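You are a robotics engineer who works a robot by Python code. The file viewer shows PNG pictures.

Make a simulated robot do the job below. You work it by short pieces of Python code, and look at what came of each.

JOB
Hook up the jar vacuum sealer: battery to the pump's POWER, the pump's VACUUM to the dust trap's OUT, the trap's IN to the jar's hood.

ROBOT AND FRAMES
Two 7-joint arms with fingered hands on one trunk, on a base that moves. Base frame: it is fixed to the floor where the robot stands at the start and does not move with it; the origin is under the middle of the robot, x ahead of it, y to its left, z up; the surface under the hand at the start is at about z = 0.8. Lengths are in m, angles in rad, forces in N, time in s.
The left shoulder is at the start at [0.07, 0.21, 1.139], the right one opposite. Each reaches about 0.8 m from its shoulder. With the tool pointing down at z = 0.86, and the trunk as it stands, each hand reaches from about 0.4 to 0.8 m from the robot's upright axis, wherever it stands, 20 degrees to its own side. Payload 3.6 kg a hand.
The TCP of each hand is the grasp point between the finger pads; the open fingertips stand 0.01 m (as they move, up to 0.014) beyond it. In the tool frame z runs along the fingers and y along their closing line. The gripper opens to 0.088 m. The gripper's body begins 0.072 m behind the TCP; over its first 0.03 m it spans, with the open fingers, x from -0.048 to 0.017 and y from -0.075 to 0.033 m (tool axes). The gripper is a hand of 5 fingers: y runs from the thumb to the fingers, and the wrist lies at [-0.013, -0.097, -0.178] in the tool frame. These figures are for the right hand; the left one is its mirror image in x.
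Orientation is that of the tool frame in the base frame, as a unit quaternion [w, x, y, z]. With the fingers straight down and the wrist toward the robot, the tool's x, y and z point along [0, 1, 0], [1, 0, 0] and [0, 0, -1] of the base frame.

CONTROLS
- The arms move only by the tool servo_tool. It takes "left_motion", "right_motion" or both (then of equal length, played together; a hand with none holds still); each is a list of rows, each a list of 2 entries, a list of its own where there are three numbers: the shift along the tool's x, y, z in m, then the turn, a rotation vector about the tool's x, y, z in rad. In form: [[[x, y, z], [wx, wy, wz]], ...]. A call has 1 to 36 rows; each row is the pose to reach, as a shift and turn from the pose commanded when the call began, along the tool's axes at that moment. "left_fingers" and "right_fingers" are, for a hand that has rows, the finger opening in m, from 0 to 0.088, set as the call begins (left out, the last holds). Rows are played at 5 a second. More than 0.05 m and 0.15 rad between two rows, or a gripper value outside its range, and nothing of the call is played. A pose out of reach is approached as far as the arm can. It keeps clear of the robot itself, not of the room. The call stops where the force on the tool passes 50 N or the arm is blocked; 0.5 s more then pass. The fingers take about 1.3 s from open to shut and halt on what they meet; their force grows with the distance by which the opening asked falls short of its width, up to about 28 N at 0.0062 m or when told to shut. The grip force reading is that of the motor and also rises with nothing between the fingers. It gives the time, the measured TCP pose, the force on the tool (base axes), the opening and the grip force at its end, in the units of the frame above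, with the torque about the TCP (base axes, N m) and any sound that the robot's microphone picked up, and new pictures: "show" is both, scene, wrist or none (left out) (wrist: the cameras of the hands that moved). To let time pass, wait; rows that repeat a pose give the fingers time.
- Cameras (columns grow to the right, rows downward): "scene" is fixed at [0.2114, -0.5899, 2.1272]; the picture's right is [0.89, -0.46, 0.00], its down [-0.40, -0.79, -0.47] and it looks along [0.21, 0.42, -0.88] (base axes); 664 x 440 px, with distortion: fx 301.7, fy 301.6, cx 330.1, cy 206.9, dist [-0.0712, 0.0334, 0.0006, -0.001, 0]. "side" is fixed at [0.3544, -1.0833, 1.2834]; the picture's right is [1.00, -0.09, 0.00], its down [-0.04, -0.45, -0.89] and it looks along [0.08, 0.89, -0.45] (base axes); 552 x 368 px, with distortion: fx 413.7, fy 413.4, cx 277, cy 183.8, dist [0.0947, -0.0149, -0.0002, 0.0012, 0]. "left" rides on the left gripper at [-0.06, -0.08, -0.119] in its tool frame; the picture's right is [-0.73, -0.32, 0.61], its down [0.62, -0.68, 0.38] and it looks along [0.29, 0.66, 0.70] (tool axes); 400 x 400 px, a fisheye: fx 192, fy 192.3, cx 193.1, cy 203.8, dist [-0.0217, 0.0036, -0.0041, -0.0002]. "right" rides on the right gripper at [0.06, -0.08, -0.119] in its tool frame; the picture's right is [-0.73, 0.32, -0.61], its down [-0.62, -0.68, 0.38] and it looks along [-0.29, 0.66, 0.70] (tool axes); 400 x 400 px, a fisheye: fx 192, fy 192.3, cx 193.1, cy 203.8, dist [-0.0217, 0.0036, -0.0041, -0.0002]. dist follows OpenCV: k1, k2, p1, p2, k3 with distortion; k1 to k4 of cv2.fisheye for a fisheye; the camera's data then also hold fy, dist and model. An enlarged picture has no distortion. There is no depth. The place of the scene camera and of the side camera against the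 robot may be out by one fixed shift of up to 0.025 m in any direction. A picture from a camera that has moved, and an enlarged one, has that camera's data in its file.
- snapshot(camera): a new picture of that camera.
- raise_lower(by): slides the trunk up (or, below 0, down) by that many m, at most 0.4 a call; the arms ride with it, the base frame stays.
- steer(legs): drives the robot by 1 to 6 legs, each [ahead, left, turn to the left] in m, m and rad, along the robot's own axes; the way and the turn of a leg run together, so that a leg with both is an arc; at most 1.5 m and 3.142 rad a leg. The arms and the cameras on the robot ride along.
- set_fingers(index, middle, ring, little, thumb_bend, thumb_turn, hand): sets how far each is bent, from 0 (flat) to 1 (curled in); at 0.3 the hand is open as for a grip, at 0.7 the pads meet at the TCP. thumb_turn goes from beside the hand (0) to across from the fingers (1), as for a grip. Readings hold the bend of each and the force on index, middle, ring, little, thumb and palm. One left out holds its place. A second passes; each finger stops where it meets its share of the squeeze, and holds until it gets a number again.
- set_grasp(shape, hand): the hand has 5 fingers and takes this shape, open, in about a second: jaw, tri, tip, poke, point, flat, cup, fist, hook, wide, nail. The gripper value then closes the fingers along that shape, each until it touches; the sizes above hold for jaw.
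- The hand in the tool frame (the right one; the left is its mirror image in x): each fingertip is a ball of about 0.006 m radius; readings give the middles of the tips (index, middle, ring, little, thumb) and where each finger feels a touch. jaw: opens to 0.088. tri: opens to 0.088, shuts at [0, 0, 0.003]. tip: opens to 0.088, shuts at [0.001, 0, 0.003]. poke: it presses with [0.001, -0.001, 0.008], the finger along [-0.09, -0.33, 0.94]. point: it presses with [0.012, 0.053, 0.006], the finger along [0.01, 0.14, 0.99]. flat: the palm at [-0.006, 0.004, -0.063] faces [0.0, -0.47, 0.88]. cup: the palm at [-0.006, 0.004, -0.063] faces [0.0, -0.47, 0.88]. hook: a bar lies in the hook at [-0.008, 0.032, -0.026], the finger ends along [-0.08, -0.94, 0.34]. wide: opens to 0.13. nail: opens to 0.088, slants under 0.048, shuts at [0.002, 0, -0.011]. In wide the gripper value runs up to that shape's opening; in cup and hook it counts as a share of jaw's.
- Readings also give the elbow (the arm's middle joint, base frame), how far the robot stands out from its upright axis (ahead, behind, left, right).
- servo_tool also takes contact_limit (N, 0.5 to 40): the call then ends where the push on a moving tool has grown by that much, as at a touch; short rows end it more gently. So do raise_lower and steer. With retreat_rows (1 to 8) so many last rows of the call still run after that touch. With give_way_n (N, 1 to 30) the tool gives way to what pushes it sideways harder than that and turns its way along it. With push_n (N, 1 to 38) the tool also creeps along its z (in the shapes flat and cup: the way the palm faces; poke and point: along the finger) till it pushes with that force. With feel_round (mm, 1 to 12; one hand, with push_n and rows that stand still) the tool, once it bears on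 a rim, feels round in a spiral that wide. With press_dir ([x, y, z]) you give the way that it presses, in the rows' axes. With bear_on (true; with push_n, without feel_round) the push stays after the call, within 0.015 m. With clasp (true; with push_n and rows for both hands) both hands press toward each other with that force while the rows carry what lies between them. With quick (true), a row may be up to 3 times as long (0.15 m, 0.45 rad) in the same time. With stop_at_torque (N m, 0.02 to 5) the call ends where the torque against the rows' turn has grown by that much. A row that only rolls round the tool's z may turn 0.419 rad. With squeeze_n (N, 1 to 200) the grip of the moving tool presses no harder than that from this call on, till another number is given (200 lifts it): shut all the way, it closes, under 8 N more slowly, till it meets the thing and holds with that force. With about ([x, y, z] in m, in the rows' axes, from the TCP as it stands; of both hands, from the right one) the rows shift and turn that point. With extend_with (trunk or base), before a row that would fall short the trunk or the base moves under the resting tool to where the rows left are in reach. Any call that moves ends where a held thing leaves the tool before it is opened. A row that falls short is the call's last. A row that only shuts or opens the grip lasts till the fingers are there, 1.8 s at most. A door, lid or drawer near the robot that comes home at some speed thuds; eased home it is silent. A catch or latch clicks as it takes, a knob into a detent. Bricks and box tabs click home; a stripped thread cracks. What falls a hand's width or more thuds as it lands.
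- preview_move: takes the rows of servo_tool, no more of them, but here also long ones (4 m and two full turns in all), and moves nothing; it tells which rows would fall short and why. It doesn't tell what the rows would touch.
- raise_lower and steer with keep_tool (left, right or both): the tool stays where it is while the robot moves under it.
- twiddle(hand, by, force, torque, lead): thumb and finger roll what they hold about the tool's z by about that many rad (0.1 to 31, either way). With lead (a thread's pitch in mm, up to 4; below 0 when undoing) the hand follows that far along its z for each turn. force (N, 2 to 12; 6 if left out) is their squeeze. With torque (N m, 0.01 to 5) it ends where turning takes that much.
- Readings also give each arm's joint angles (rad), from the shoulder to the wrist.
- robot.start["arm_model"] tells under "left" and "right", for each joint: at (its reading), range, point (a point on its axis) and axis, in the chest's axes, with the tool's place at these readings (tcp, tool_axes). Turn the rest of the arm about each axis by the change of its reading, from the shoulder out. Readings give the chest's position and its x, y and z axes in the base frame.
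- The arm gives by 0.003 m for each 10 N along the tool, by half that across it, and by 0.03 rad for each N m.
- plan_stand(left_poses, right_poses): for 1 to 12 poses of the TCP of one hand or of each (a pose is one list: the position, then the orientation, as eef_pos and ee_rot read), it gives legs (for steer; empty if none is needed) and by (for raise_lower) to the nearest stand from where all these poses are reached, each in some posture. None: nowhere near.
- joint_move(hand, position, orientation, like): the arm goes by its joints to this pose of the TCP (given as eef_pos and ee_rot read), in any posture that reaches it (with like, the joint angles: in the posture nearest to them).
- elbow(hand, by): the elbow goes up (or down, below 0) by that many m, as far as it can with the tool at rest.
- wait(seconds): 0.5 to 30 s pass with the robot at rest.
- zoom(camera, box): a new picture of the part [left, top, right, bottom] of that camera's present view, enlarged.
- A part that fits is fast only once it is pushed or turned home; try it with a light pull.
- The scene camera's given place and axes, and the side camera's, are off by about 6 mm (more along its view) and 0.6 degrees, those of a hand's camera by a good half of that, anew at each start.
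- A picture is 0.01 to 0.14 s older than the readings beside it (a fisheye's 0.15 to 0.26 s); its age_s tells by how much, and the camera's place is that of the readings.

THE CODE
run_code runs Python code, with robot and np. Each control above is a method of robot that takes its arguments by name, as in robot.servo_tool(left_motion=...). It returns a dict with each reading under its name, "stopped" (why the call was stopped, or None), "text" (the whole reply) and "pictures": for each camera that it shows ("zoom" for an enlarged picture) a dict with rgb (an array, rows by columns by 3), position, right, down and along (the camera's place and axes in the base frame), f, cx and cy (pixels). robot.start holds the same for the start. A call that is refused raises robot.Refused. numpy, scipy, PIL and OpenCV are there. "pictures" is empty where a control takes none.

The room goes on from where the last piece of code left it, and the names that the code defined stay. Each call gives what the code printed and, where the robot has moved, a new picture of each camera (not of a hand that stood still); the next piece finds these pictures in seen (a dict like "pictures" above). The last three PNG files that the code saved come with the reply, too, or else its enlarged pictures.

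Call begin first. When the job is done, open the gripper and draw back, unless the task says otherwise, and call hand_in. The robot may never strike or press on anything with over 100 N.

Request:
begin()

```text
The code runs in /workdir/runs/start0.
time_s: 0.0
left_eef_pos: [0.4682, -0.0467, 1.0973]
left_ee_rot: [-0.001, 0.706, 0.708, -0.001]
left_force: [0.6, -0.1, 0.6]
left_moment: [0.0, -0.01, 0.0]
left_width: 0.0877
left_gripper_force: 0.0
left_shape: jaw
left_bend: [0.3, 0.3, 0.3, 0.3, 0.3, 0.97]
left_finger forces: [0.0, 0.0, 0.1, 0.0, 0.0, 0.0]
left_fingertips: [[-0.0051, 0.0493, 0.002], [0.0096, 0.0497, 0.0039], [0.0236, 0.0495, -0.0005], [0.0363, 0.0477, -0.0162], [-0.0001, -0.0503, 0.0006]]
left_joint angles: [2.166, 0.241, -1.738, 1.84, 1.475, -1.41, 1.613]
left_elbow: [0.326, 0.2558, 1.3076]
right_eef_pos: [0.3011, -0.4661, 1.0452]
right_ee_rot: [-0.002, 0.707, 0.707, 0.0]
right_force: [-0.2, 0.5, 0.0]
right_moment: [-0.03, 0.0, -0.01]
right_width: 0.0877
right_gripper_force: 0.1
right_shape: jaw
right_bend: [0.3, 0.3, 0.3, 0.3, 0.3, 0.97]
right_finger forces: [0.0, 0.0, 0.0, 0.0, 0.1, 0.0]
right_fingertips: [[0.0051, 0.0488, 0.002], [-0.0089, 0.0506, 0.003], [-0.0227, 0.049, 0.0001], [-0.0357, 0.0476, -0.016], [-0.0001, -0.0505, 0.001]]
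right_joint angles: [0.918, 2.381, -0.995, 2.255, 2.019, -0.707, -0.056]
right_elbow: [-0.0829, -0.4391, 1.2774]
trunk travel left (down, up): [-0.675, 0.265]
robot x, y, heading: [-0.0011, -0.0019, -0.001]
stands out: [0.531, 0.267, 0.308, 0.532]
chest position: [0.0014, -0.0018, 1.1393]
chest axes: [[1.0, 0.0, -0.0015], [0.0, 1.0, 0.0015], [0.0015, -0.0015, 1.0]]
at 0 s; pictures: scene, right, left, side
```

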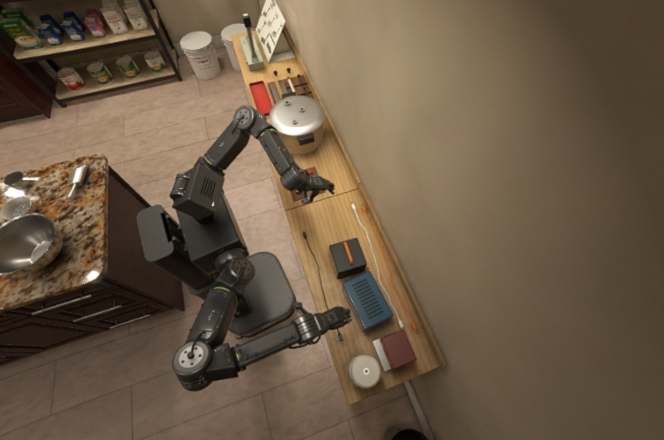

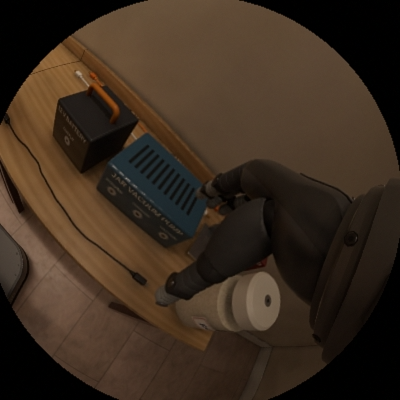

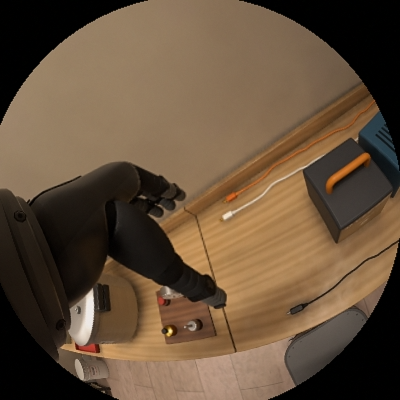

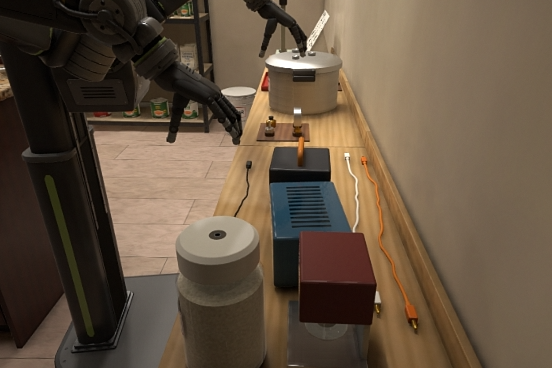

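```python
import numpy as np, cv2
from PIL import Image
print(robot.start.keys())
print(robot.start['arm_model'])
def sv(p,name):
    Image.fromarray(p['rgb']).save(name)
r=robot.zoom(camera='scene',box=[280,180,460,410]); print(r['text']); sv(r['pictures']['zoom'],'z1.png'); print({k:v for k,v in r['pictures']['zoom'].items() if k!='rgb'}, r['pictures']['zoom']['rgb'].shape)
r=robot.zoom(camera='right',box=[40,60,240,260]); sv(r['pictures']['zoom'],'z2.png')
r=robot.zoom(camera='side',box=[160,130,460,368]); sv(r['pictures']['zoom'],'z3.png')
```

```text
dict_keys(['stopped', 'text', 'time_s', 'left_eef_pos', 'left_ee_rot', 'left_force', 'left_moment', 'left_width', 'left_gripper_force', 'left_shape', 'left_bend', 'left_finger forces', 'left_fingertips', 'left_joint angles', 'left_elbow', 'right_eef_pos', 'right_ee_rot', 'right_force', 'right_moment', 'right_width', 'right_gripper_force', 'right_shape', 'right_bend', 'right_finger forces', 'right_fingertips', 'right_joint angles', 'right_elbow', 'trunk travel left (down, up)', 'robot x, y, heading', 'stands out', 'chest position', 'chest axes', 'pictures', 'arm_model'])
{'left': {'at': [2.1656, 0.24086, -1.73905, 1.83905, 1.47428, -1.41023, 1.61286], 'range': [[-1.15192, 2.96706], [-0.40143, 2.56563], [-2.56563, 2.56563], [0.03491, 2.51327], [-2.86234, 2.86234], [-1.41372, 1.41372], [-3.00197, 3.00197]], 'point': [[0.0683, 0.1441, 0.0], [0.0683, 0.212, -0.0001], [0.1423, 0.234, 0.0501], [0.3232, 0.2575, 0.167], [0.3541, 0.1649, 0.1683], [0.367, -0.0304, 0.1387], [0.4002, -0.0305, 0.0949]], 'axis': [[0.0, -1.0, 0.0015], [-0.5615, 0.0012, 0.8274], [-0.8036, -0.2393, -0.545], [0.5206, 0.1613, -0.8384], [-0.0653, 0.9866, 0.1493], [-0.7972, 0.0384, -0.6025], [-0.6029, 0.0014, 0.7978]], 'slides': [False, False, False, False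, False, False, False], 'tcp': [0.4642, -0.0434, -0.0389], 'tool_axes': [[-0.0021, 1.0, -0.0033], [1.0, 0.0021, 0.0014], [0.0014, -0.0033, -1.0]]}, 'right': {'at': [0.91752, 2.38045, -0.99571, 2.25427, 2.01882, -0.70773, -0.05603], 'range': [[-1.15192, 2.96706], [-0.40143, 2.56563], [-2.56563, 2.56563], [0.03491, 2.51327], [-2.86234, 2.86234], [-1.41372, 1.41372], [-3.00197, 3.00197]], 'point': [[0.0683, -0.1406, 0.0005], [0.0683, -0.2086, 0.0006], [0.0153, -0.272, 0.0411], [-0.0853, -0.4376, 0.138], [0.0072, -0.4677, 0.1295], [0.2005, -0.4748, 0.0871], [0.2337, -0.4749, 0.0432]], 'axis': [[0.0, -1.0, 0.0015], [-0.6066, -0.0012, -0.795], [-0.5756, -0.689, 0.4403], [0.2108, 0.3952, 0.8941], [0.9761, -0.036, -0.2143], [-0.044, -0.9985, -0.0327], [0.6034, -0.0005, -0.7974]], 'slides': [False, False, False, False, False, False, False], 'tcp': [0.2978, -0.4624, -0.0906], 'tool_axes': [[-0.0007, 1.0, -0.0011], [1.0, 0.0007, 0.002], [0.002, -0.0011, -1.0]]}}
1.86 times; it has an f, cx and cy of its own
{'position': array([ 0.2114, -0.5899,  2.1272]), 'right': array([ 0.8901, -0.4557,  0.    ]), 'down': array([-0.4019, -0.7851, -0.4713]), 'along': array([ 0.2147,  0.4195, -0.882 ]), 'f': 560.2, 'cx': 254.6, 'cy': 50.6, 'age_s': 0.049} (441, 664, 3)
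at 0 s; pictures: z1.png, z2.png, z3.png
```

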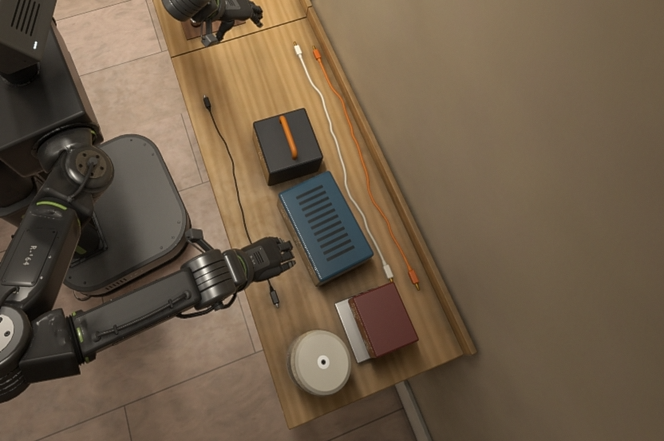

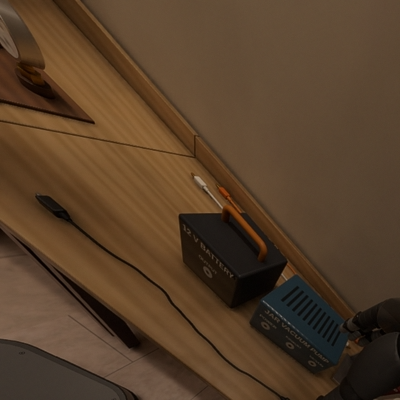

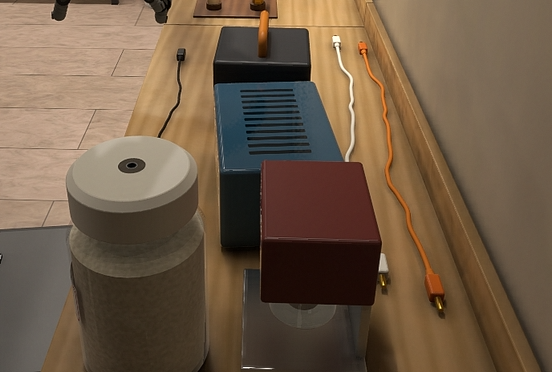

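```python
r=robot.zoom(camera='right',box=[95,160,195,260]); sv(r['pictures']['zoom'],'z1.png'); print(r['text'])
r=robot.zoom(camera='right',box=[110,240,190,320]); sv(r['pictures']['zoom'],'z2.png')
r=robot.zoom(camera='left',box=[200,170,270,240]); sv(r['pictures']['zoom'],'z3.png')
```

```text
3.50 times; it has an f, cx and cy of its own
at 0 s; pictures: z1.png, z2.png, z3.png
```

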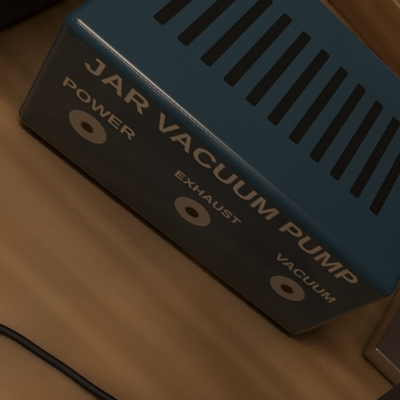

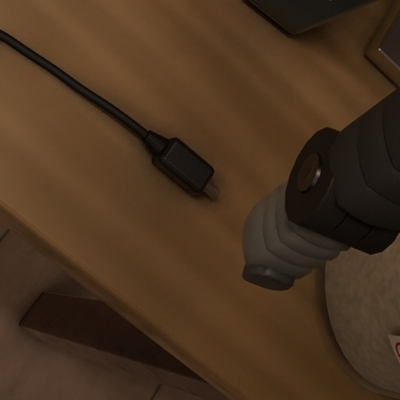

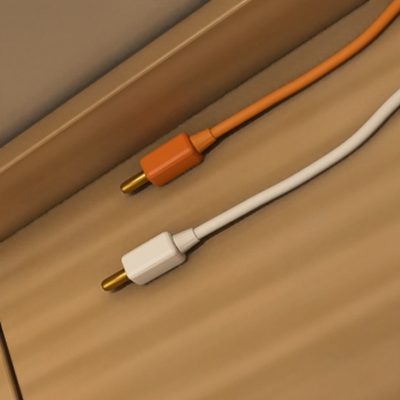

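```python
from scipy.spatial.transform import Rotation as Rot
np.set_printoptions(precision=4,suppress=True,linewidth=160)
for k,p in robot.start['pictures'].items(): print(k,{a:b for a,b in p.items() if a!='rgb'})
def ray(p,u,v):
    fx=p['f']; fy=p.get('fy',fx)
    K=np.array([[fx,0,p['cx']],[0,fy,p['cy']],[0,0,1.]])
    pt=np.array([[[u,v]]],float)
    if p.get('dist') is not None:
        D=np.array(p['dist'],float)
        if 'fish' in str(p.get('model')):
            xd=np.array([(u-p['cx'])/fx,(v-p['cy'])/fy]); td=np.linalg.norm(xd); t=td
            for _ in range(20):
                t=td/(1+D[0]*t**2+D[1]*t**4+D[2]*t**6+D[3]*t**8)
            d=np.r_[xd/max(td,1e-9)*np.sin(t),np.cos(t)]
        else:
            x=cv2.undistortPoints(pt,K,D)[0,0]; d=np.r_[x,1]
    else:
        d=np.array([(u-p['cx'])/fx,(v-p['cy'])/fy,1])
    w=d[0]*np.array(p['right'])+d[1]*np.array(p['down'])+d[2]*np.array(p['along'])
    return np.array(p['position'],float),w/np.linalg.norm(w)
def onz(p,u,v,z):
    o,d=ray(p,u,v); return o+d*(z-o[2])/d[2]
def onplane(p,u,v,pt,n):
    o,d=ray(p,u,v); n=np.array(n,float); return o+d*((np.array(pt)-o)@n)/(d@n)
def tri(obs):
    A=np.zeros((3,3)); b=np.zeros(3); rs=[]
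    for p,u,v in obs:
        o,d=ray(p,u,v); M=np.eye(3)-np.outer(d,d); A+=M; b+=M@o; rs.append((o,M))
    X=np.linalg.solve(A,b)
    return X,np.array([np.linalg.norm(M@(X-o)) for o,M in rs])
def proj(p,X):
    X=np.array(X,float)-np.array(p['position'])
    c=np.array([X@p['right'],X@p['down'],X@p['along']])
    fx=p['f']; fy=p.get('fy',fx)
    if p.get('dist') is not None:
        D=np.array(p['dist'],float)
        if 'fish' in str(p.get('model')):
            r=np.hypot(c[0],c[1]); t=np.arctan2(r,c[2]); td=t*(1+D[0]*t**2+D[1]*t**4+D[2]*t**6+D[3]*t**8)
            return np.array([p['cx']+fx*td*c[0]/r,p['cy']+fy*td*c[1]/r])
        K=np.array([[fx,0,p['cx']],[0,fy,p['cy']],[0,0,1.]])
        return cv2.projectPoints(c[None],np.zeros(3),np.zeros(3),K,D)[0][0,0]
    return np.array([p['cx']+fx*c[0]/c[2],p['cy']+fy*c[1]/c[2]])
S0=robot.start['pictures']
sc,sd,L0,R0=S0['scene'],S0['side'],S0['left'],S0['right']
print('black L',tri([(sc,305,235),(sd,249,164),(L0,296,310)]))
print('white L',tri([(sc,354,207),(sd,347,157),(L0,227,215)]))
print('orange L',tri([(sc,364,209),(sd,365,161),(L0,230,197)]))
print('black R',tri([(sc,340,338),(R0,139,279)]))
print('white R',tri([(sc,401,324),(sd,377,299)]))
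print('orange R',tri([(sc,414,326),(sd,411,313)]))
print('hood',tri([(sc,366,372),(sd,218,235),(R0,267,300)]))
for n,uv in dict(tabFL=(287,211),tabFR=(349,405),tabBR=(446,365),tabBL=(360,189)).items(): print(n,onz(sc,*uv,0.8))
```

```text
scene {'position': array([ 0.2114, -0.5899,  2.1272]), 'right': array([ 0.8901, -0.4557,  0.    ]), 'down': array([-0.4019, -0.7851, -0.4713]), 'along': array([ 0.2147,  0.4195, -0.882 ]), 'f': 301.7, 'cx': 330.1, 'cy': 206.9, 'fy': 301.6, 'dist': array([-0.0712,  0.0334,  0.0006, -0.001 ,  0.    ]), 'model': 'radial', 'age_s': 0.049}
right {'position': array([ 0.2212, -0.4052,  1.1661]), 'right': array([ 0.3234, -0.7267,  0.606 ]), 'down': array([-0.6813, -0.6232, -0.3838]), 'along': array([ 0.6566, -0.2887, -0.6967]), 'f': 192.0, 'cx': 193.1, 'cy': 203.8, 'fy': 192.3, 'dist': array([-0.0217,  0.0036, -0.0041, -0.0002]), 'model': 'fisheye', 'age_s': 0.18}
left {'position': array([ 0.3864, -0.1068,  1.2176]), 'right': array([-0.3213, -0.728 , -0.6056]), 'down': array([-0.6831,  0.6211, -0.3843]), 'along': array([ 0.6559,  0.2902, -0.6968]), 'f': 192.0, 'cx': 193.1, 'cy': 203.8, 'fy': 192.3, 'dist': array([-0.0217,  0.0036, -0.0041, -0.0002]), 'model': 'fisheye', 'age_s': 0.23}
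side {'position': array([ 0.3544, -1.0833,  1.2834]), 'right': array([ 0.9959, -0.09  ,  0.    ]), 'down': array([-0.0405, -0.4489, -0.8927]), 'along': array([ 0.0803,  0.889 , -0.4507]), 'f': 413.7, 'cx': 277.0, 'cy': 183.8, 'fy': 413.4, 'dist': array([ 0.0947, -0.0149, -0.0002,  0.0012,  0.    ]), 'model': 'radial', 'age_s': 0.019}
black L (array([ 0.3669, -0.0426,  0.8177]), array([0.0101, 0.0049, 0.0055]))
white L (array([ 0.6454, -0.0177,  0.8204]), array([0.0115, 0.0048, 0.0084]))
orange L (array([ 0.6859, -0.0492,  0.819 ]), array([0.0129, 0.0072, 0.0077]))
black R (array([ 0.2995, -0.5158,  0.8281]), array([0.0084, 0.0084]))
white R (array([ 0.5493, -0.589 ,  0.8201]), array([0.0086, 0.0086]))
orange R (array([ 0.592 , -0.6211,  0.8195]), array([0.0078, 0.0078]))
hood (array([ 0.318 , -0.659 ,  1.0007]), array([0.0101, 0.0033, 0.0069]))
tabFL [0.3338 0.1182 0.8   ]
tabFR [ 0.2133 -0.7433  0.8   ]
tabBR [ 0.6204 -0.803   0.8   ]
tabBL [0.7195 0.0643 0.8   ]
at 0 s; pictures: none, as the robot has not moved
```

```python
last=dict(robot.start)
def upd(r):
    global last
    last.update({k:v for k,v in r.items() if k not in('pictures',)})
    return r
def q2R(q): return Rot.from_quat([q[1],q[2],q[3],q[0]]).as_matrix()
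def R2q(R):
    q=Rot.from_matrix(R).as_quat(); return [float(q[3]),float(q[0]),float(q[1]),float(q[2])]
def pose(h): return np.array(last[h+'_eef_pos'],float), q2R(last[h+'_ee_rot'])
def rows_to(h,wps,step=0.03,astep=0.1,start=None):
    p0,R0_=start if start is not None else pose(h)
    rows=[]; pa,Ra=p0,R0_
    for pb,Rb in wps:
        pb=np.array(pb,float); Rb=Ra if Rb is None else Rb
        rv=Rot.from_matrix(Ra.T@Rb).as_rotvec()
        n=max(1,int(np.ceil(max(np.linalg.norm(pb-pa)/step,np.linalg.norm(rv)/astep))))
        for i in range(1,n+1):
            p=pa+(pb-pa)*i/n; R=Ra@Rot.from_rotvec(rv*i/n).as_matrix()
            rows.append([(R0_.T@(p-p0)).tolist(),Rot.from_matrix(R0_.T@R).as_rotvec().tolist()])
        pa,Ra=pb,Rb
    return rows
def st(h):
    print(h,'pos',last[h+'_eef_pos'],'q',last[h+'_ee_rot'],'F',last[h+'_force'],'M',last[h+'_moment'],'w',last[h+'_width'],'gf',last[h+'_gripper_force'],'\n   j',last[h+'_joint angles'],'elb',last[h+'_elbow'],'ff',last[h+'_finger forces'],'t',last['time_s'])
def go(h,wps,step=0.03,astep=0.1,fingers=None,quiet=False,**kw):
    if isinstance(wps,tuple): wps=[wps]
    rows=rows_to(h,wps,step,astep)
    if len(rows)>36: raise Exception('too many rows %d'%len(rows))
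    a={h+'_motion':rows}
    if fingers is not None: a[h+'_fingers']=fingers
    r=upd(robot.servo_tool(**a,**kw))
    if r['stopped']: print('STOPPED',r['stopped'])
    if not quiet: st(h)
    return r
def pv(h,wps,start=None):
    if isinstance(wps,tuple): wps=[wps]
    rows=rows_to(h,wps,10,10,start)
    r=robot.preview_move(**{h+'_motion':rows}); print(r['text']); return r
Rdown=np.array([[0,1,0],[1,0,0],[0,0,-1.]])
def Rz(a): return Rot.from_euler('z',a,degrees=True).as_matrix()
def Rx(a): return Rot.from_euler('x',a,degrees=True).as_matrix()
def Ry(a): return Rot.from_euler('y',a,degrees=True).as_matrix()
def zm(cam,box,name):
    r=robot.zoom(camera=cam,box=[int(b) for b in box]); p=r['pictures']['zoom']; sv(p,name); return p
a=zm('scene',[335,320,435,400],'z1.png')
b=zm('scene',[315,225,415,335],'z2.png')
c=zm('right',[160,200,310,350],'z3.png')
```

```text
at 0 s; pictures: z1.png, z2.png, z3.png
```

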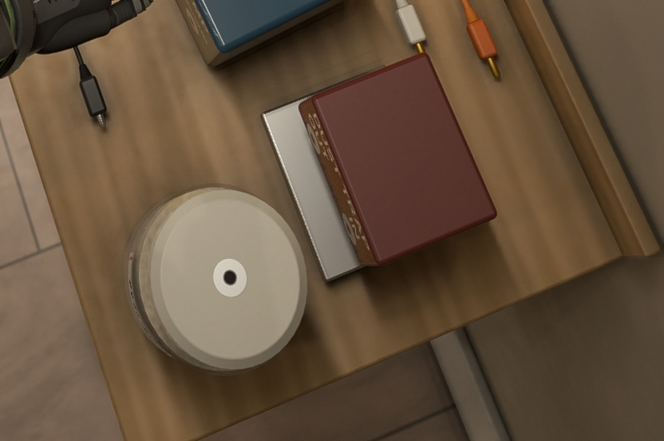

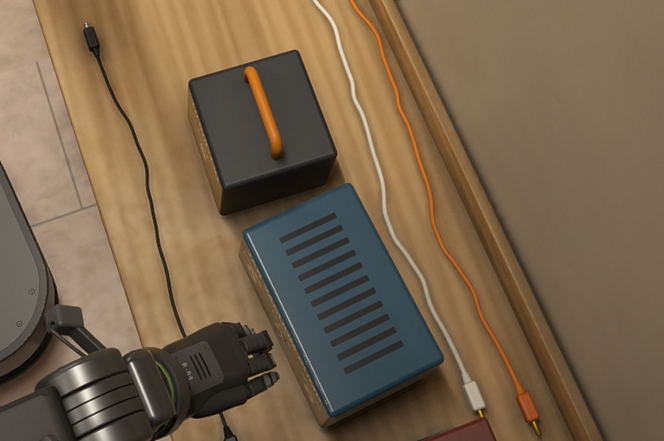

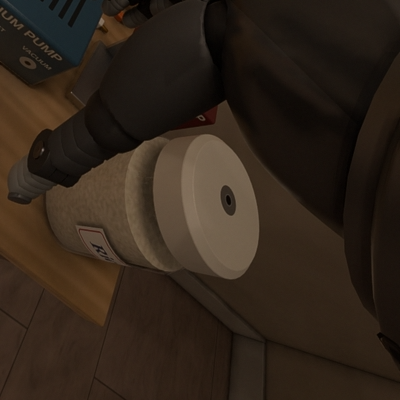

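```python
Rt=Rz(-45)@Rdown
pv('right',((0.26,-0.56,1.10),Rt))
r=go('right',[((0.29,-0.47,1.10),Rdown),((0.26,-0.56,1.10),Rt)])
```

```text
every row is in reach
right fingertips at the last pose, as now bent (base frame): [[0.297, -0.589, 1.1], [0.288, -0.6, 1.099], [0.278, -0.61, 1.102], [0.267, -0.618, 1.118], [0.223, -0.523, 1.101]]
right pos [0.2585, -0.5579, 1.1019] q [0.0, 0.922, 0.386, 0.002] F [-0.6, 1.1, 0.2] M [-0.01, 0.03, 0.0] w 0.0879 gf 0.1 
   j [1.105, 2.377, -0.922, 2.138, 1.595, -1.14, 0.747] elb [-0.1059, -0.4384, 1.2487] ff [0.0, 0.1, 0.0, 0.0, 0.1, 0.0] t 3.1
at 3 s; pictures: scene, right, side
```

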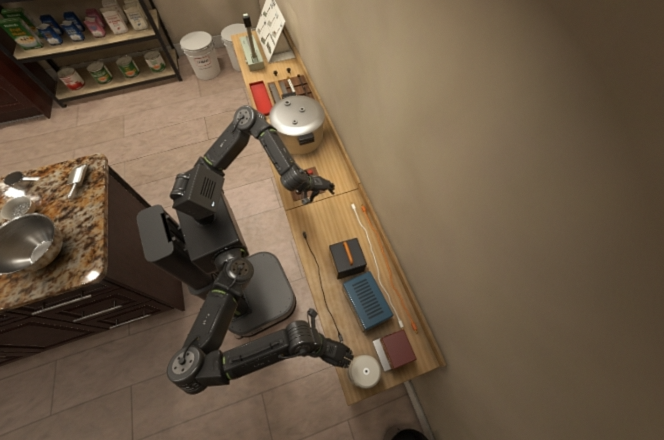

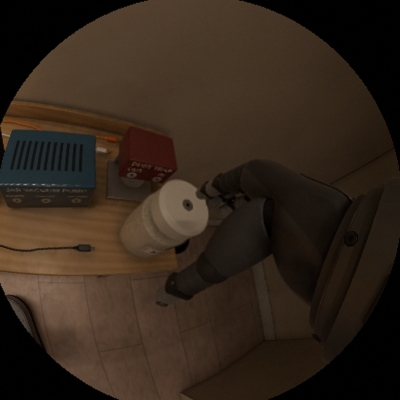

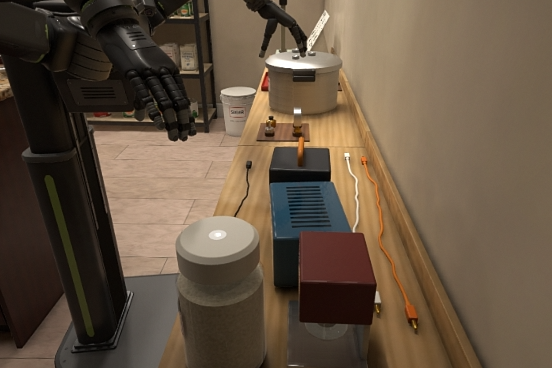

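```python
R1=seen['right']
def br(p,name,g=1.8,scale=2):
    im=np.clip((p['rgb']/255.)**0.8*g*255,0,255).astype(np.uint8)
    im=cv2.resize(im,None,fx=scale,fy=scale,interpolation=cv2.INTER_CUBIC)
    Image.fromarray(im).save(name)
def zb(cam,box,name,g=1.6,scale=2):
    r=robot.zoom(camera=cam,box=[int(b) for b in box]); p=r['pictures']['zoom']; br(p,name,g,scale)
    q=dict(p); q['f']=p['f']*scale; q['cx']=(p['cx']+0.5)*scale-0.5; q['cy']=(p['cy']+0.5)*scale-0.5
    if 'fy' in q: q['fy']=p['fy']*scale
    q['rgb']=np.array(Image.open(name))
    return q
A1=zb('right',[110,120,210,220],'z1.png')
A2=zb('right',[0,115,110,225],'z2.png')
A3=zb('right',[50,215,120,285],'z3.png')
print({k:v for k,v in A1.items() if k!='rgb'})
```

```text
{'position': array([ 0.2438, -0.4603,  1.2194]), 'right': array([-0.2834, -0.7433,  0.606 ]), 'down': array([-0.9218,  0.0369, -0.3858]), 'along': array([ 0.2643, -0.668 , -0.6956]), 'f': 1341.2, 'cx': 673.3, 'cy': 678.3, 'age_s': 0.199}
at 3 s; pictures: z1.png, z2.png, z3.png
```

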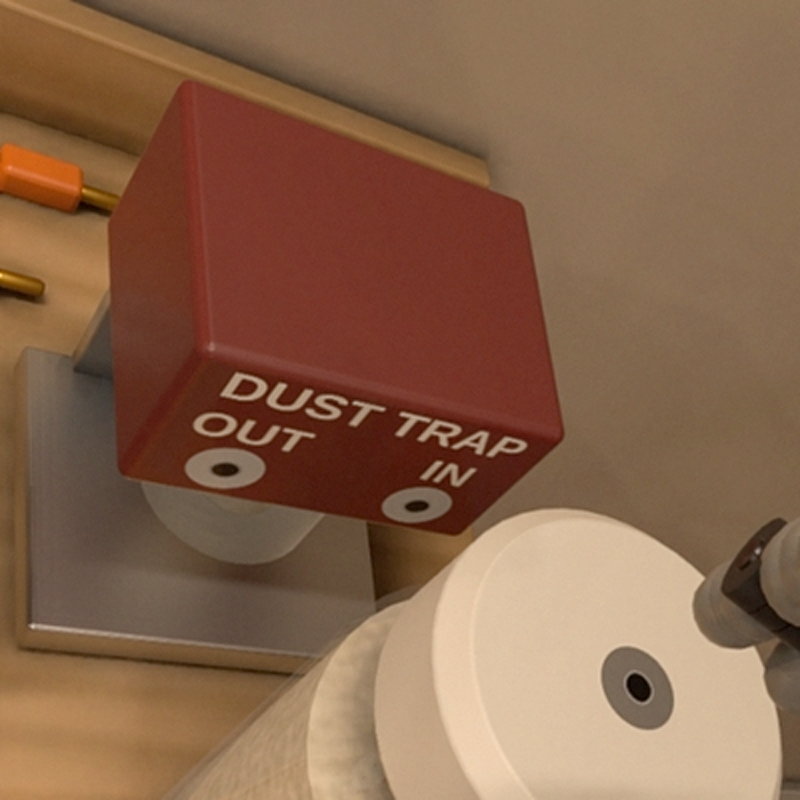

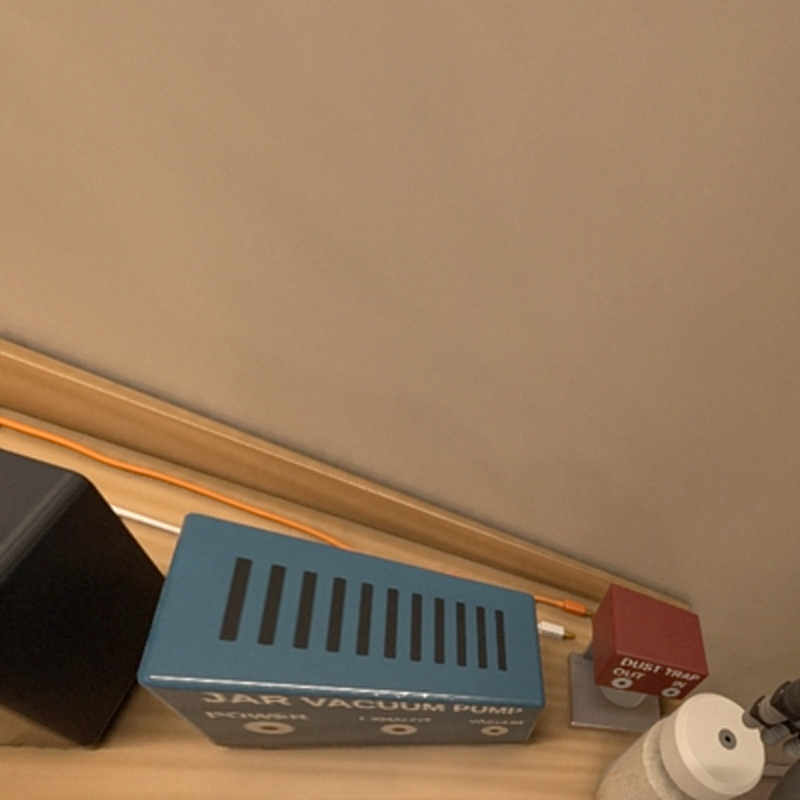

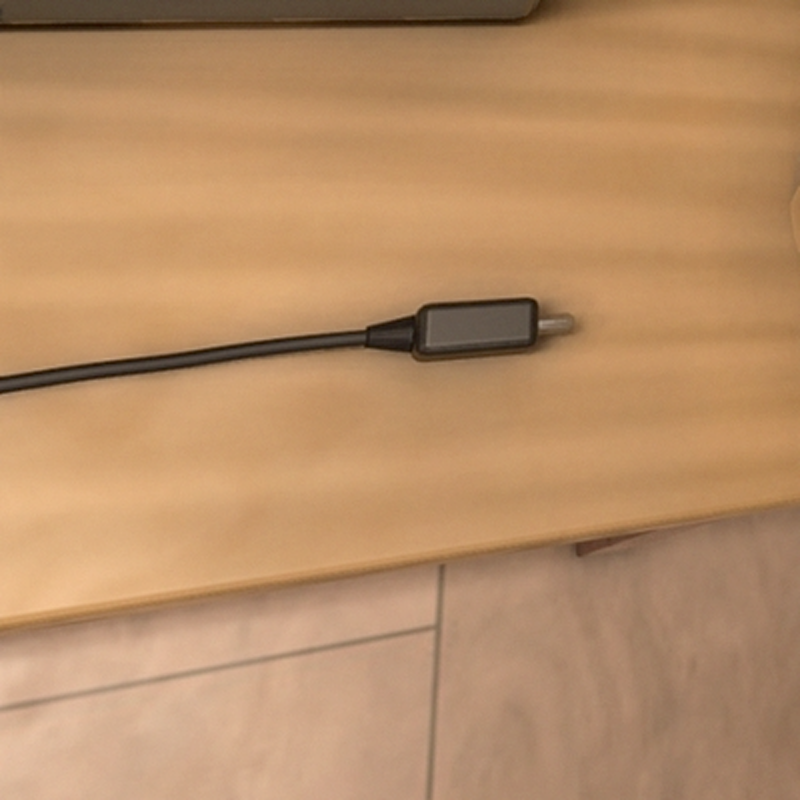

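```python
r=go('right',[((0.24,-0.44,1.08),Rt),((0.24,-0.42,0.98),Rt)])
R2=robot.snapshot(camera='right')['pictures']['right']
B1=zb('right',[150,90,250,190],'z1.png')
B2=zb('right',[50,100,160,210],'z2.png')
br(R2,'z3.png')
```

```text
right pos [0.2435, -0.4561, 1.083] q [0.0, 0.925, 0.381, -0.003] F [-0.4, -0.1, -0.3] M [-0.02, -0.01, 0.0] w 0.0879 gf 0.0 
   j [1.114, 2.478, -0.82, 2.508, 1.585, -1.183, 1.066] elb [-0.1252, -0.4137, 1.2565] ff [0.0, 0.0, 0.1, 0.0, 0.1, 0.0] t 4.8
at 5 s; pictures: scene, right, side, z1.png, z2.png, z3.png
```

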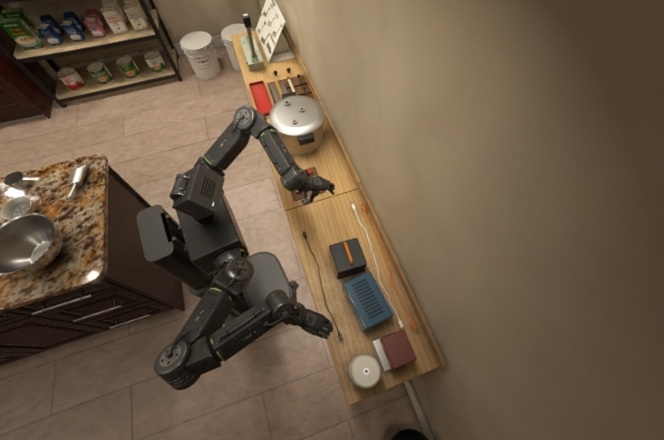

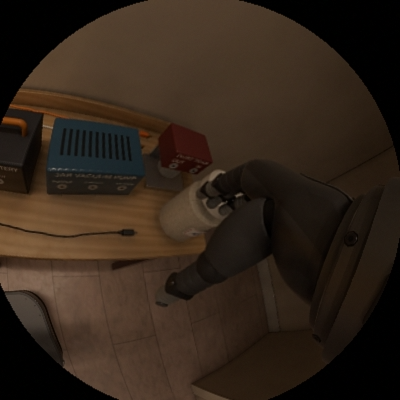

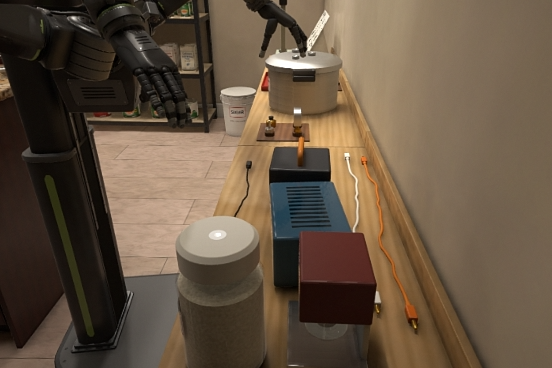

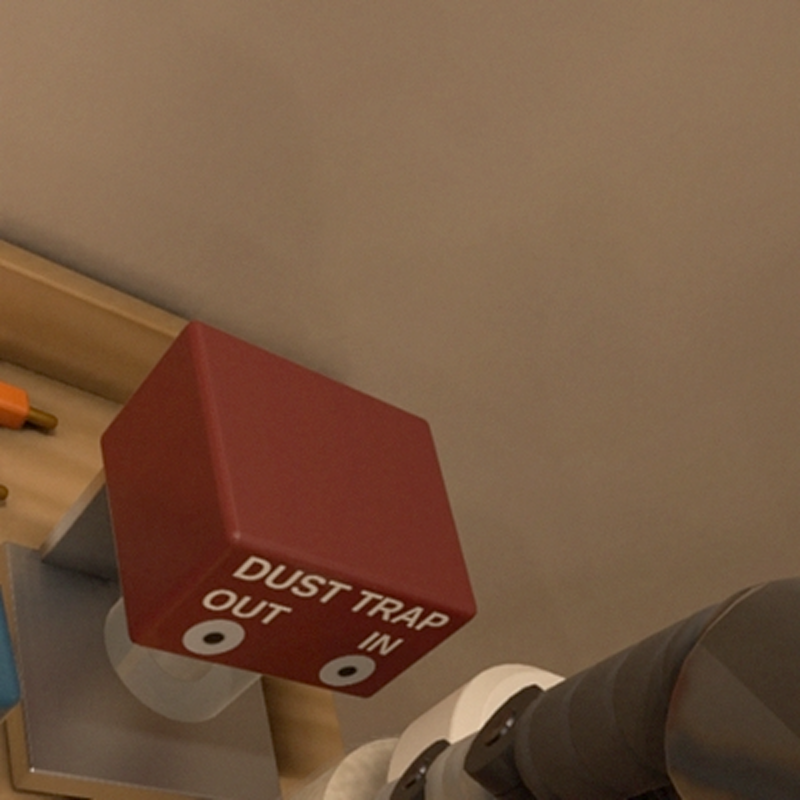

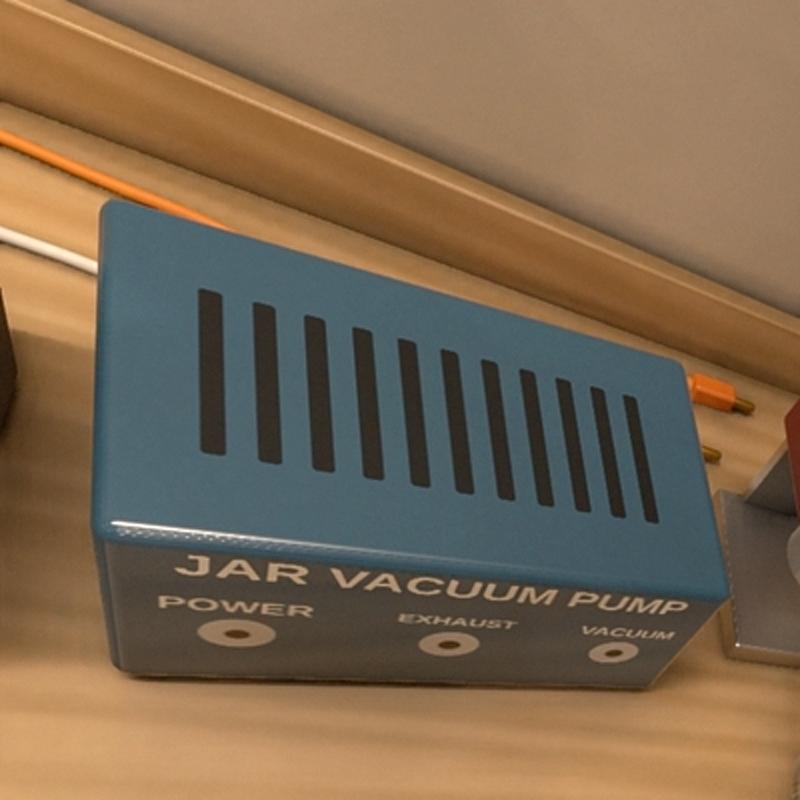

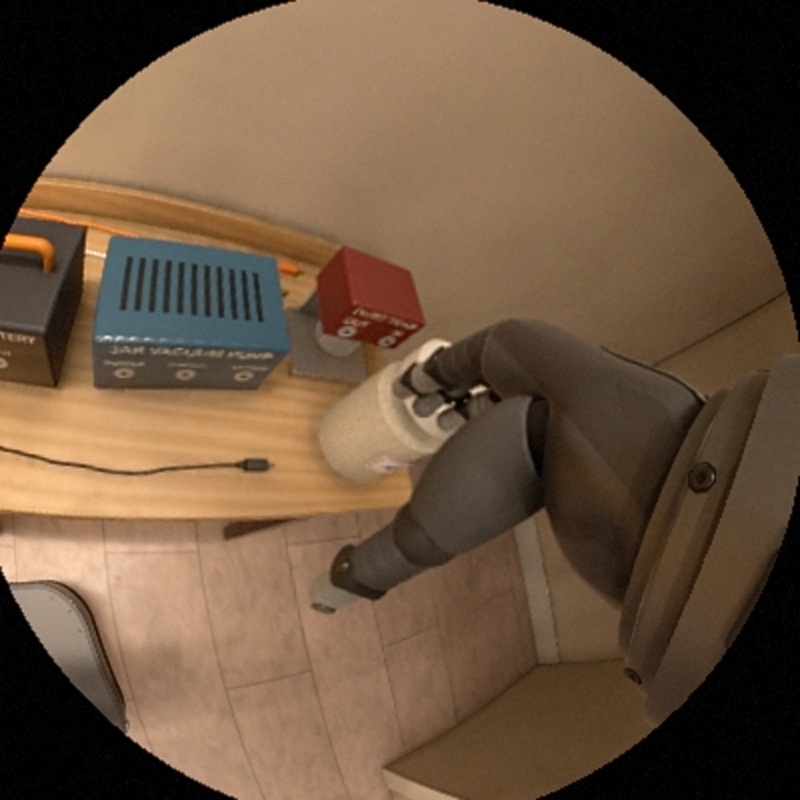

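```python
print(r['text'])
print('OUT',tri([(A1,225,469),(B1,213,637)]))
print('IN',tri([(A1,416,506),(B1,347,671)]))
print('trap top FL',tri([(A1,207,350),(B1,236,538)]),'FR',tri([(A1,563,435),(B1,475,612)]),'BL',tri([(A1,187,82),(B1,195,322)]),'BR',tri([(A1,523,203),(B1,428,422)]))
print('trap plate FL top',tri([(A1,22,625),(B1,18,770)]))
print('hood',tri([(A1,638,686),(c,228,200)]))
print('POWER',tri([(A2,268,728),(B2,237,634),(R0,112,190.5)]))
print('EXH',tri([(A2,399,730),(B2,448,645),(R0,137.5,213.5)]))
print('VAC',tri([(A2,495,731),(B2,613,653),(R0,163,236)]))
print('pump top FL',tri([(A2,142,680),(B2,97,530)]),'FR',tri([(A2,545,706),(B2,728,595)]),'BL',tri([(A2,190,516),(B2,105,202)]),'BR',tri([(A2,533,596),(B2,682,362)]))
print('pump bot FL',tri([(A2,218,745),(B2,122,674)]),'FR',tri([(A2,527,742),(B2,650,688)]))
print('blackR',tri([(A3,478,325),(R2,128,232.5),(R0,139.5,279)]))
```

```text
time_s: 4.8
left_eef_pos: [0.4683, -0.047, 1.0969]
left_ee_rot: [-0.001, 0.706, 0.708, 0.0]
left_force: [-0.2, 0.1, 0.2]
left_moment: [0.02, -0.02, 0.05]
left_width: 0.0877
left_gripper_force: 0.0
left_shape: jaw
left_bend: [0.3, 0.3, 0.3, 0.3, 0.3, 0.97]
left_finger forces: [0.0, 0.0, 0.1, 0.0, 0.0, 0.0]
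left_fingertips: [[-0.0051, 0.0493, 0.002], [0.0096, 0.0497, 0.0039], [0.0236, 0.0495, -0.0005], [0.0363, 0.0477, -0.0162], [-0.0001, -0.0503, 0.0006]]
left_joint angles: [2.166, 0.239, -1.738, 1.836, 1.477, -1.412, 1.611]
left_elbow: [0.3241, 0.2541, 1.306]
right_eef_pos: [0.2435, -0.4561, 1.083]
right_ee_rot: [0.0, 0.925, 0.381, -0.003]
right_force: [-0.4, -0.1, -0.3]
right_moment: [-0.02, -0.01, 0.0]
right_width: 0.0879
right_gripper_force: 0.0
right_shape: jaw
right_bend: [0.3, 0.3, 0.3, 0.3, 0.3, 0.97]
right_finger forces: [0.0, 0.0, 0.1, 0.0, 0.1, 0.0]
right_fingertips: [[0.0051, 0.0488, 0.002], [-0.0089, 0.0506, 0.003], [-0.0227, 0.049, 0.0001], [-0.0357, 0.0476, -0.016], [-0.0001, -0.0505, 0.001]]
right_joint angles: [1.114, 2.478, -0.82, 2.508, 1.585, -1.183, 1.066]
right_elbow: [-0.1252, -0.4137, 1.2565]
right hand out of reach, approached as far as the arm can: row 5 (row 5: joint 4 at its end (1 is at the shoulder); short by 0.017 m and 0.0 rad)
right joints allow a turn about the tool's z of: [0.0, -2.094]
trunk travel left (down, up): [-0.675, 0.265]
robot x, y, heading: [-0.0011, -0.0019, -0.001]
stands out: [0.531, 0.267, 0.308, 0.525]
chest position: [0.0009, -0.0027, 1.1397]
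chest axes: [[1.0, 0.0, -0.0013], [0.0, 1.0, 0.0015], [0.0013, -0.0015, 1.0]]
OUT (array([ 0.4341, -0.6212,  0.9023]), array([0., 0.]))
IN (array([ 0.4259, -0.6812,  0.9018]), array([0., 0.]))
trap top FL (array([ 0.4373, -0.5981,  0.9521]), array([0.0002, 0.0002])) FR (array([ 0.4271, -0.7078,  0.947 ]), array([0.0001, 0.0001])) BL (array([ 0.5228, -0.6095,  0.9519]), array([0.0003, 0.0003])) BR (array([ 0.5124, -0.7185,  0.9486]), array([0.0003, 0.0003]))
trap plate FL top (array([ 0.4295, -0.5909,  0.8067]), array([0., 0.]))
hood (array([ 0.3254, -0.6604,  0.9993]), array([0.0006, 0.0006]))
POWER (array([ 0.4076, -0.3764,  0.8518]), array([0.0002, 0.0008, 0.0006]))
EXH (array([ 0.4062, -0.4421,  0.8483]), array([0.0002, 0.0006, 0.0006]))
VAC (array([ 0.4045, -0.5094,  0.8447]), array([0.0004, 0.    , 0.0005]))
pump top FL (array([ 0.4153, -0.3443,  0.9006]), array([0.0006, 0.0006])) FR (array([ 0.4065, -0.5424,  0.899 ]), array([0.0005, 0.0005])) BL (array([ 0.5392, -0.3493,  0.9008]), array([0.0002, 0.0002])) BR (array([ 0.5291, -0.5454,  0.9041]), array([0.0003, 0.0003]))
pump bot FL (array([ 0.413 , -0.3449,  0.8078]), array([0.0011, 0.0011])) FR (array([ 0.4083, -0.5441,  0.7994]), array([0.0015, 0.0015]))
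blackR (array([ 0.3143, -0.5197,  0.8063]), array([0.001 , 0.0001, 0.0011]))
at 5 s; pictures: none, as the robot has not moved
```

```python
for uv in [(148,279),(306,279),(228,195),(230,362)]: print('hood rim',onz(a,*uv,0.995))
print('hood c',onz(a,230,278,1.0))
for uv in [(560,509),(433,660),(780,760)]: 
    X=onz(A1,*uv,0.995); print('hood rim R',X,np.linalg.norm(X[:2]-onz(A1,638,686,0.9993)[:2]))
# jar radius from tangent rays
C=np.array([0.3254,-0.6604])
for p,uv in [(A1,(200,765)),(A1,(290,675)),(A1,(375,710)),(c,(80,166)),(c,(110,260)),(sd,(178,300)),(sd,(263,300))]:
    o,d=ray(p,*uv); t=((C-o[:2])@d[:2])/(d[:2]@d[:2]); X=o+t*d; print(uv,X,np.linalg.norm(X[:2]-C))
for uv in [(574,322),(537,325),(415,332),(366,338),(478,300),(478,355)]: print('black',onz(A3,*uv,0.806))
for uv in [(496,80),(488,57),(474,22),(468,5)]: print('orange',onz(a,*uv,0.806))
for n,uv in dict(FL=(189,80),FR=(225,187),BR=(338,156),BL=(298,50)).items(): print('bat top',n,onz(b,*uv,0.905))
for n,uv in dict(FL=(243,233),FR=(330,420),BR=(445,360),BL=(349,181)).items(): print('pump top',n,onz(b,*uv,0.90))
for n,uv in dict(FL=(311,97),FR=(374,264),BR=(497,216),BL=(426,53)).items(): print('trap top',n,onz(a,*uv,0.95))
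B3=zb('right',[0,110,70,200],'z1.png')
W1=zb('left',[205,175,255,235],'z2.png')
W2=zb('left',[270,285,320,335],'z3.png')
```

```text
hood rim [ 0.2646 -0.6389  0.995 ]
hood rim [ 0.3534 -0.6843  0.995 ]
hood rim [ 0.3336 -0.621   0.995 ]
hood rim [ 0.288  -0.7012  0.995 ]
hood c [ 0.3105 -0.6617  1.    ]
hood rim R [ 0.3739 -0.6563  0.995 ] 0.04804286550192216
hood rim R [ 0.3358 -0.6107  0.995 ] 0.05049828489610835
hood rim R [ 0.3059 -0.7028  0.995 ] 0.047072469690941116
(200, 765) [ 0.3697 -0.6269  0.8333] 0.055520523773210664
(290, 675) [ 0.3703 -0.6261  0.9035] 0.05647438988641096
(375, 710) [ 0.3548 -0.6425  0.9145] 0.03436853331158769
(80, 166) [ 0.3527 -0.6455  0.81  ] 0.031123027369644906
(110, 260) [ 0.2713 -0.6706  0.8707] 0.055068873448234815
(178, 300) [ 0.2673 -0.6727  0.9182] 0.05940921053886543
(263, 300) [ 0.3738 -0.6626  0.8994] 0.04849609501614843
black [ 0.3113 -0.542   0.806 ]
black [ 0.3124 -0.533   0.806 ]
black [ 0.3165 -0.5053  0.806 ]
black [ 0.3172 -0.4948  0.806 ]
black [ 0.3221 -0.5199  0.806 ]
black [ 0.3073 -0.5186  0.806 ]
orange [ 0.5798 -0.652   0.806 ]
orange [ 0.5838 -0.6355  0.806 ]
orange [ 0.5887 -0.6092  0.806 ]
orange [ 0.5917 -0.5965  0.806 ]
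bat top FL [ 0.4204 -0.1741  0.905 ]
bat top FR [ 0.3999 -0.2973  0.905 ]
bat top BR [ 0.5222 -0.3224  0.905 ]
bat top BL [ 0.5441 -0.1977  0.905 ]
pump top FL [ 0.3946 -0.3473  0.9   ]
pump top FR [ 0.3842 -0.5433  0.9   ]
pump top BR [ 0.5125 -0.5475  0.9   ]
pump top BL [ 0.5201 -0.35    0.9   ]
trap top FL [ 0.4199 -0.5961  0.95  ]
trap top FR [ 0.4034 -0.7011  0.95  ]
trap top BR [ 0.4918 -0.7148  0.95  ]
trap top BL [ 0.5062 -0.6086  0.95  ]
at 5 s; pictures: z1.png, z2.png, z3.png
```

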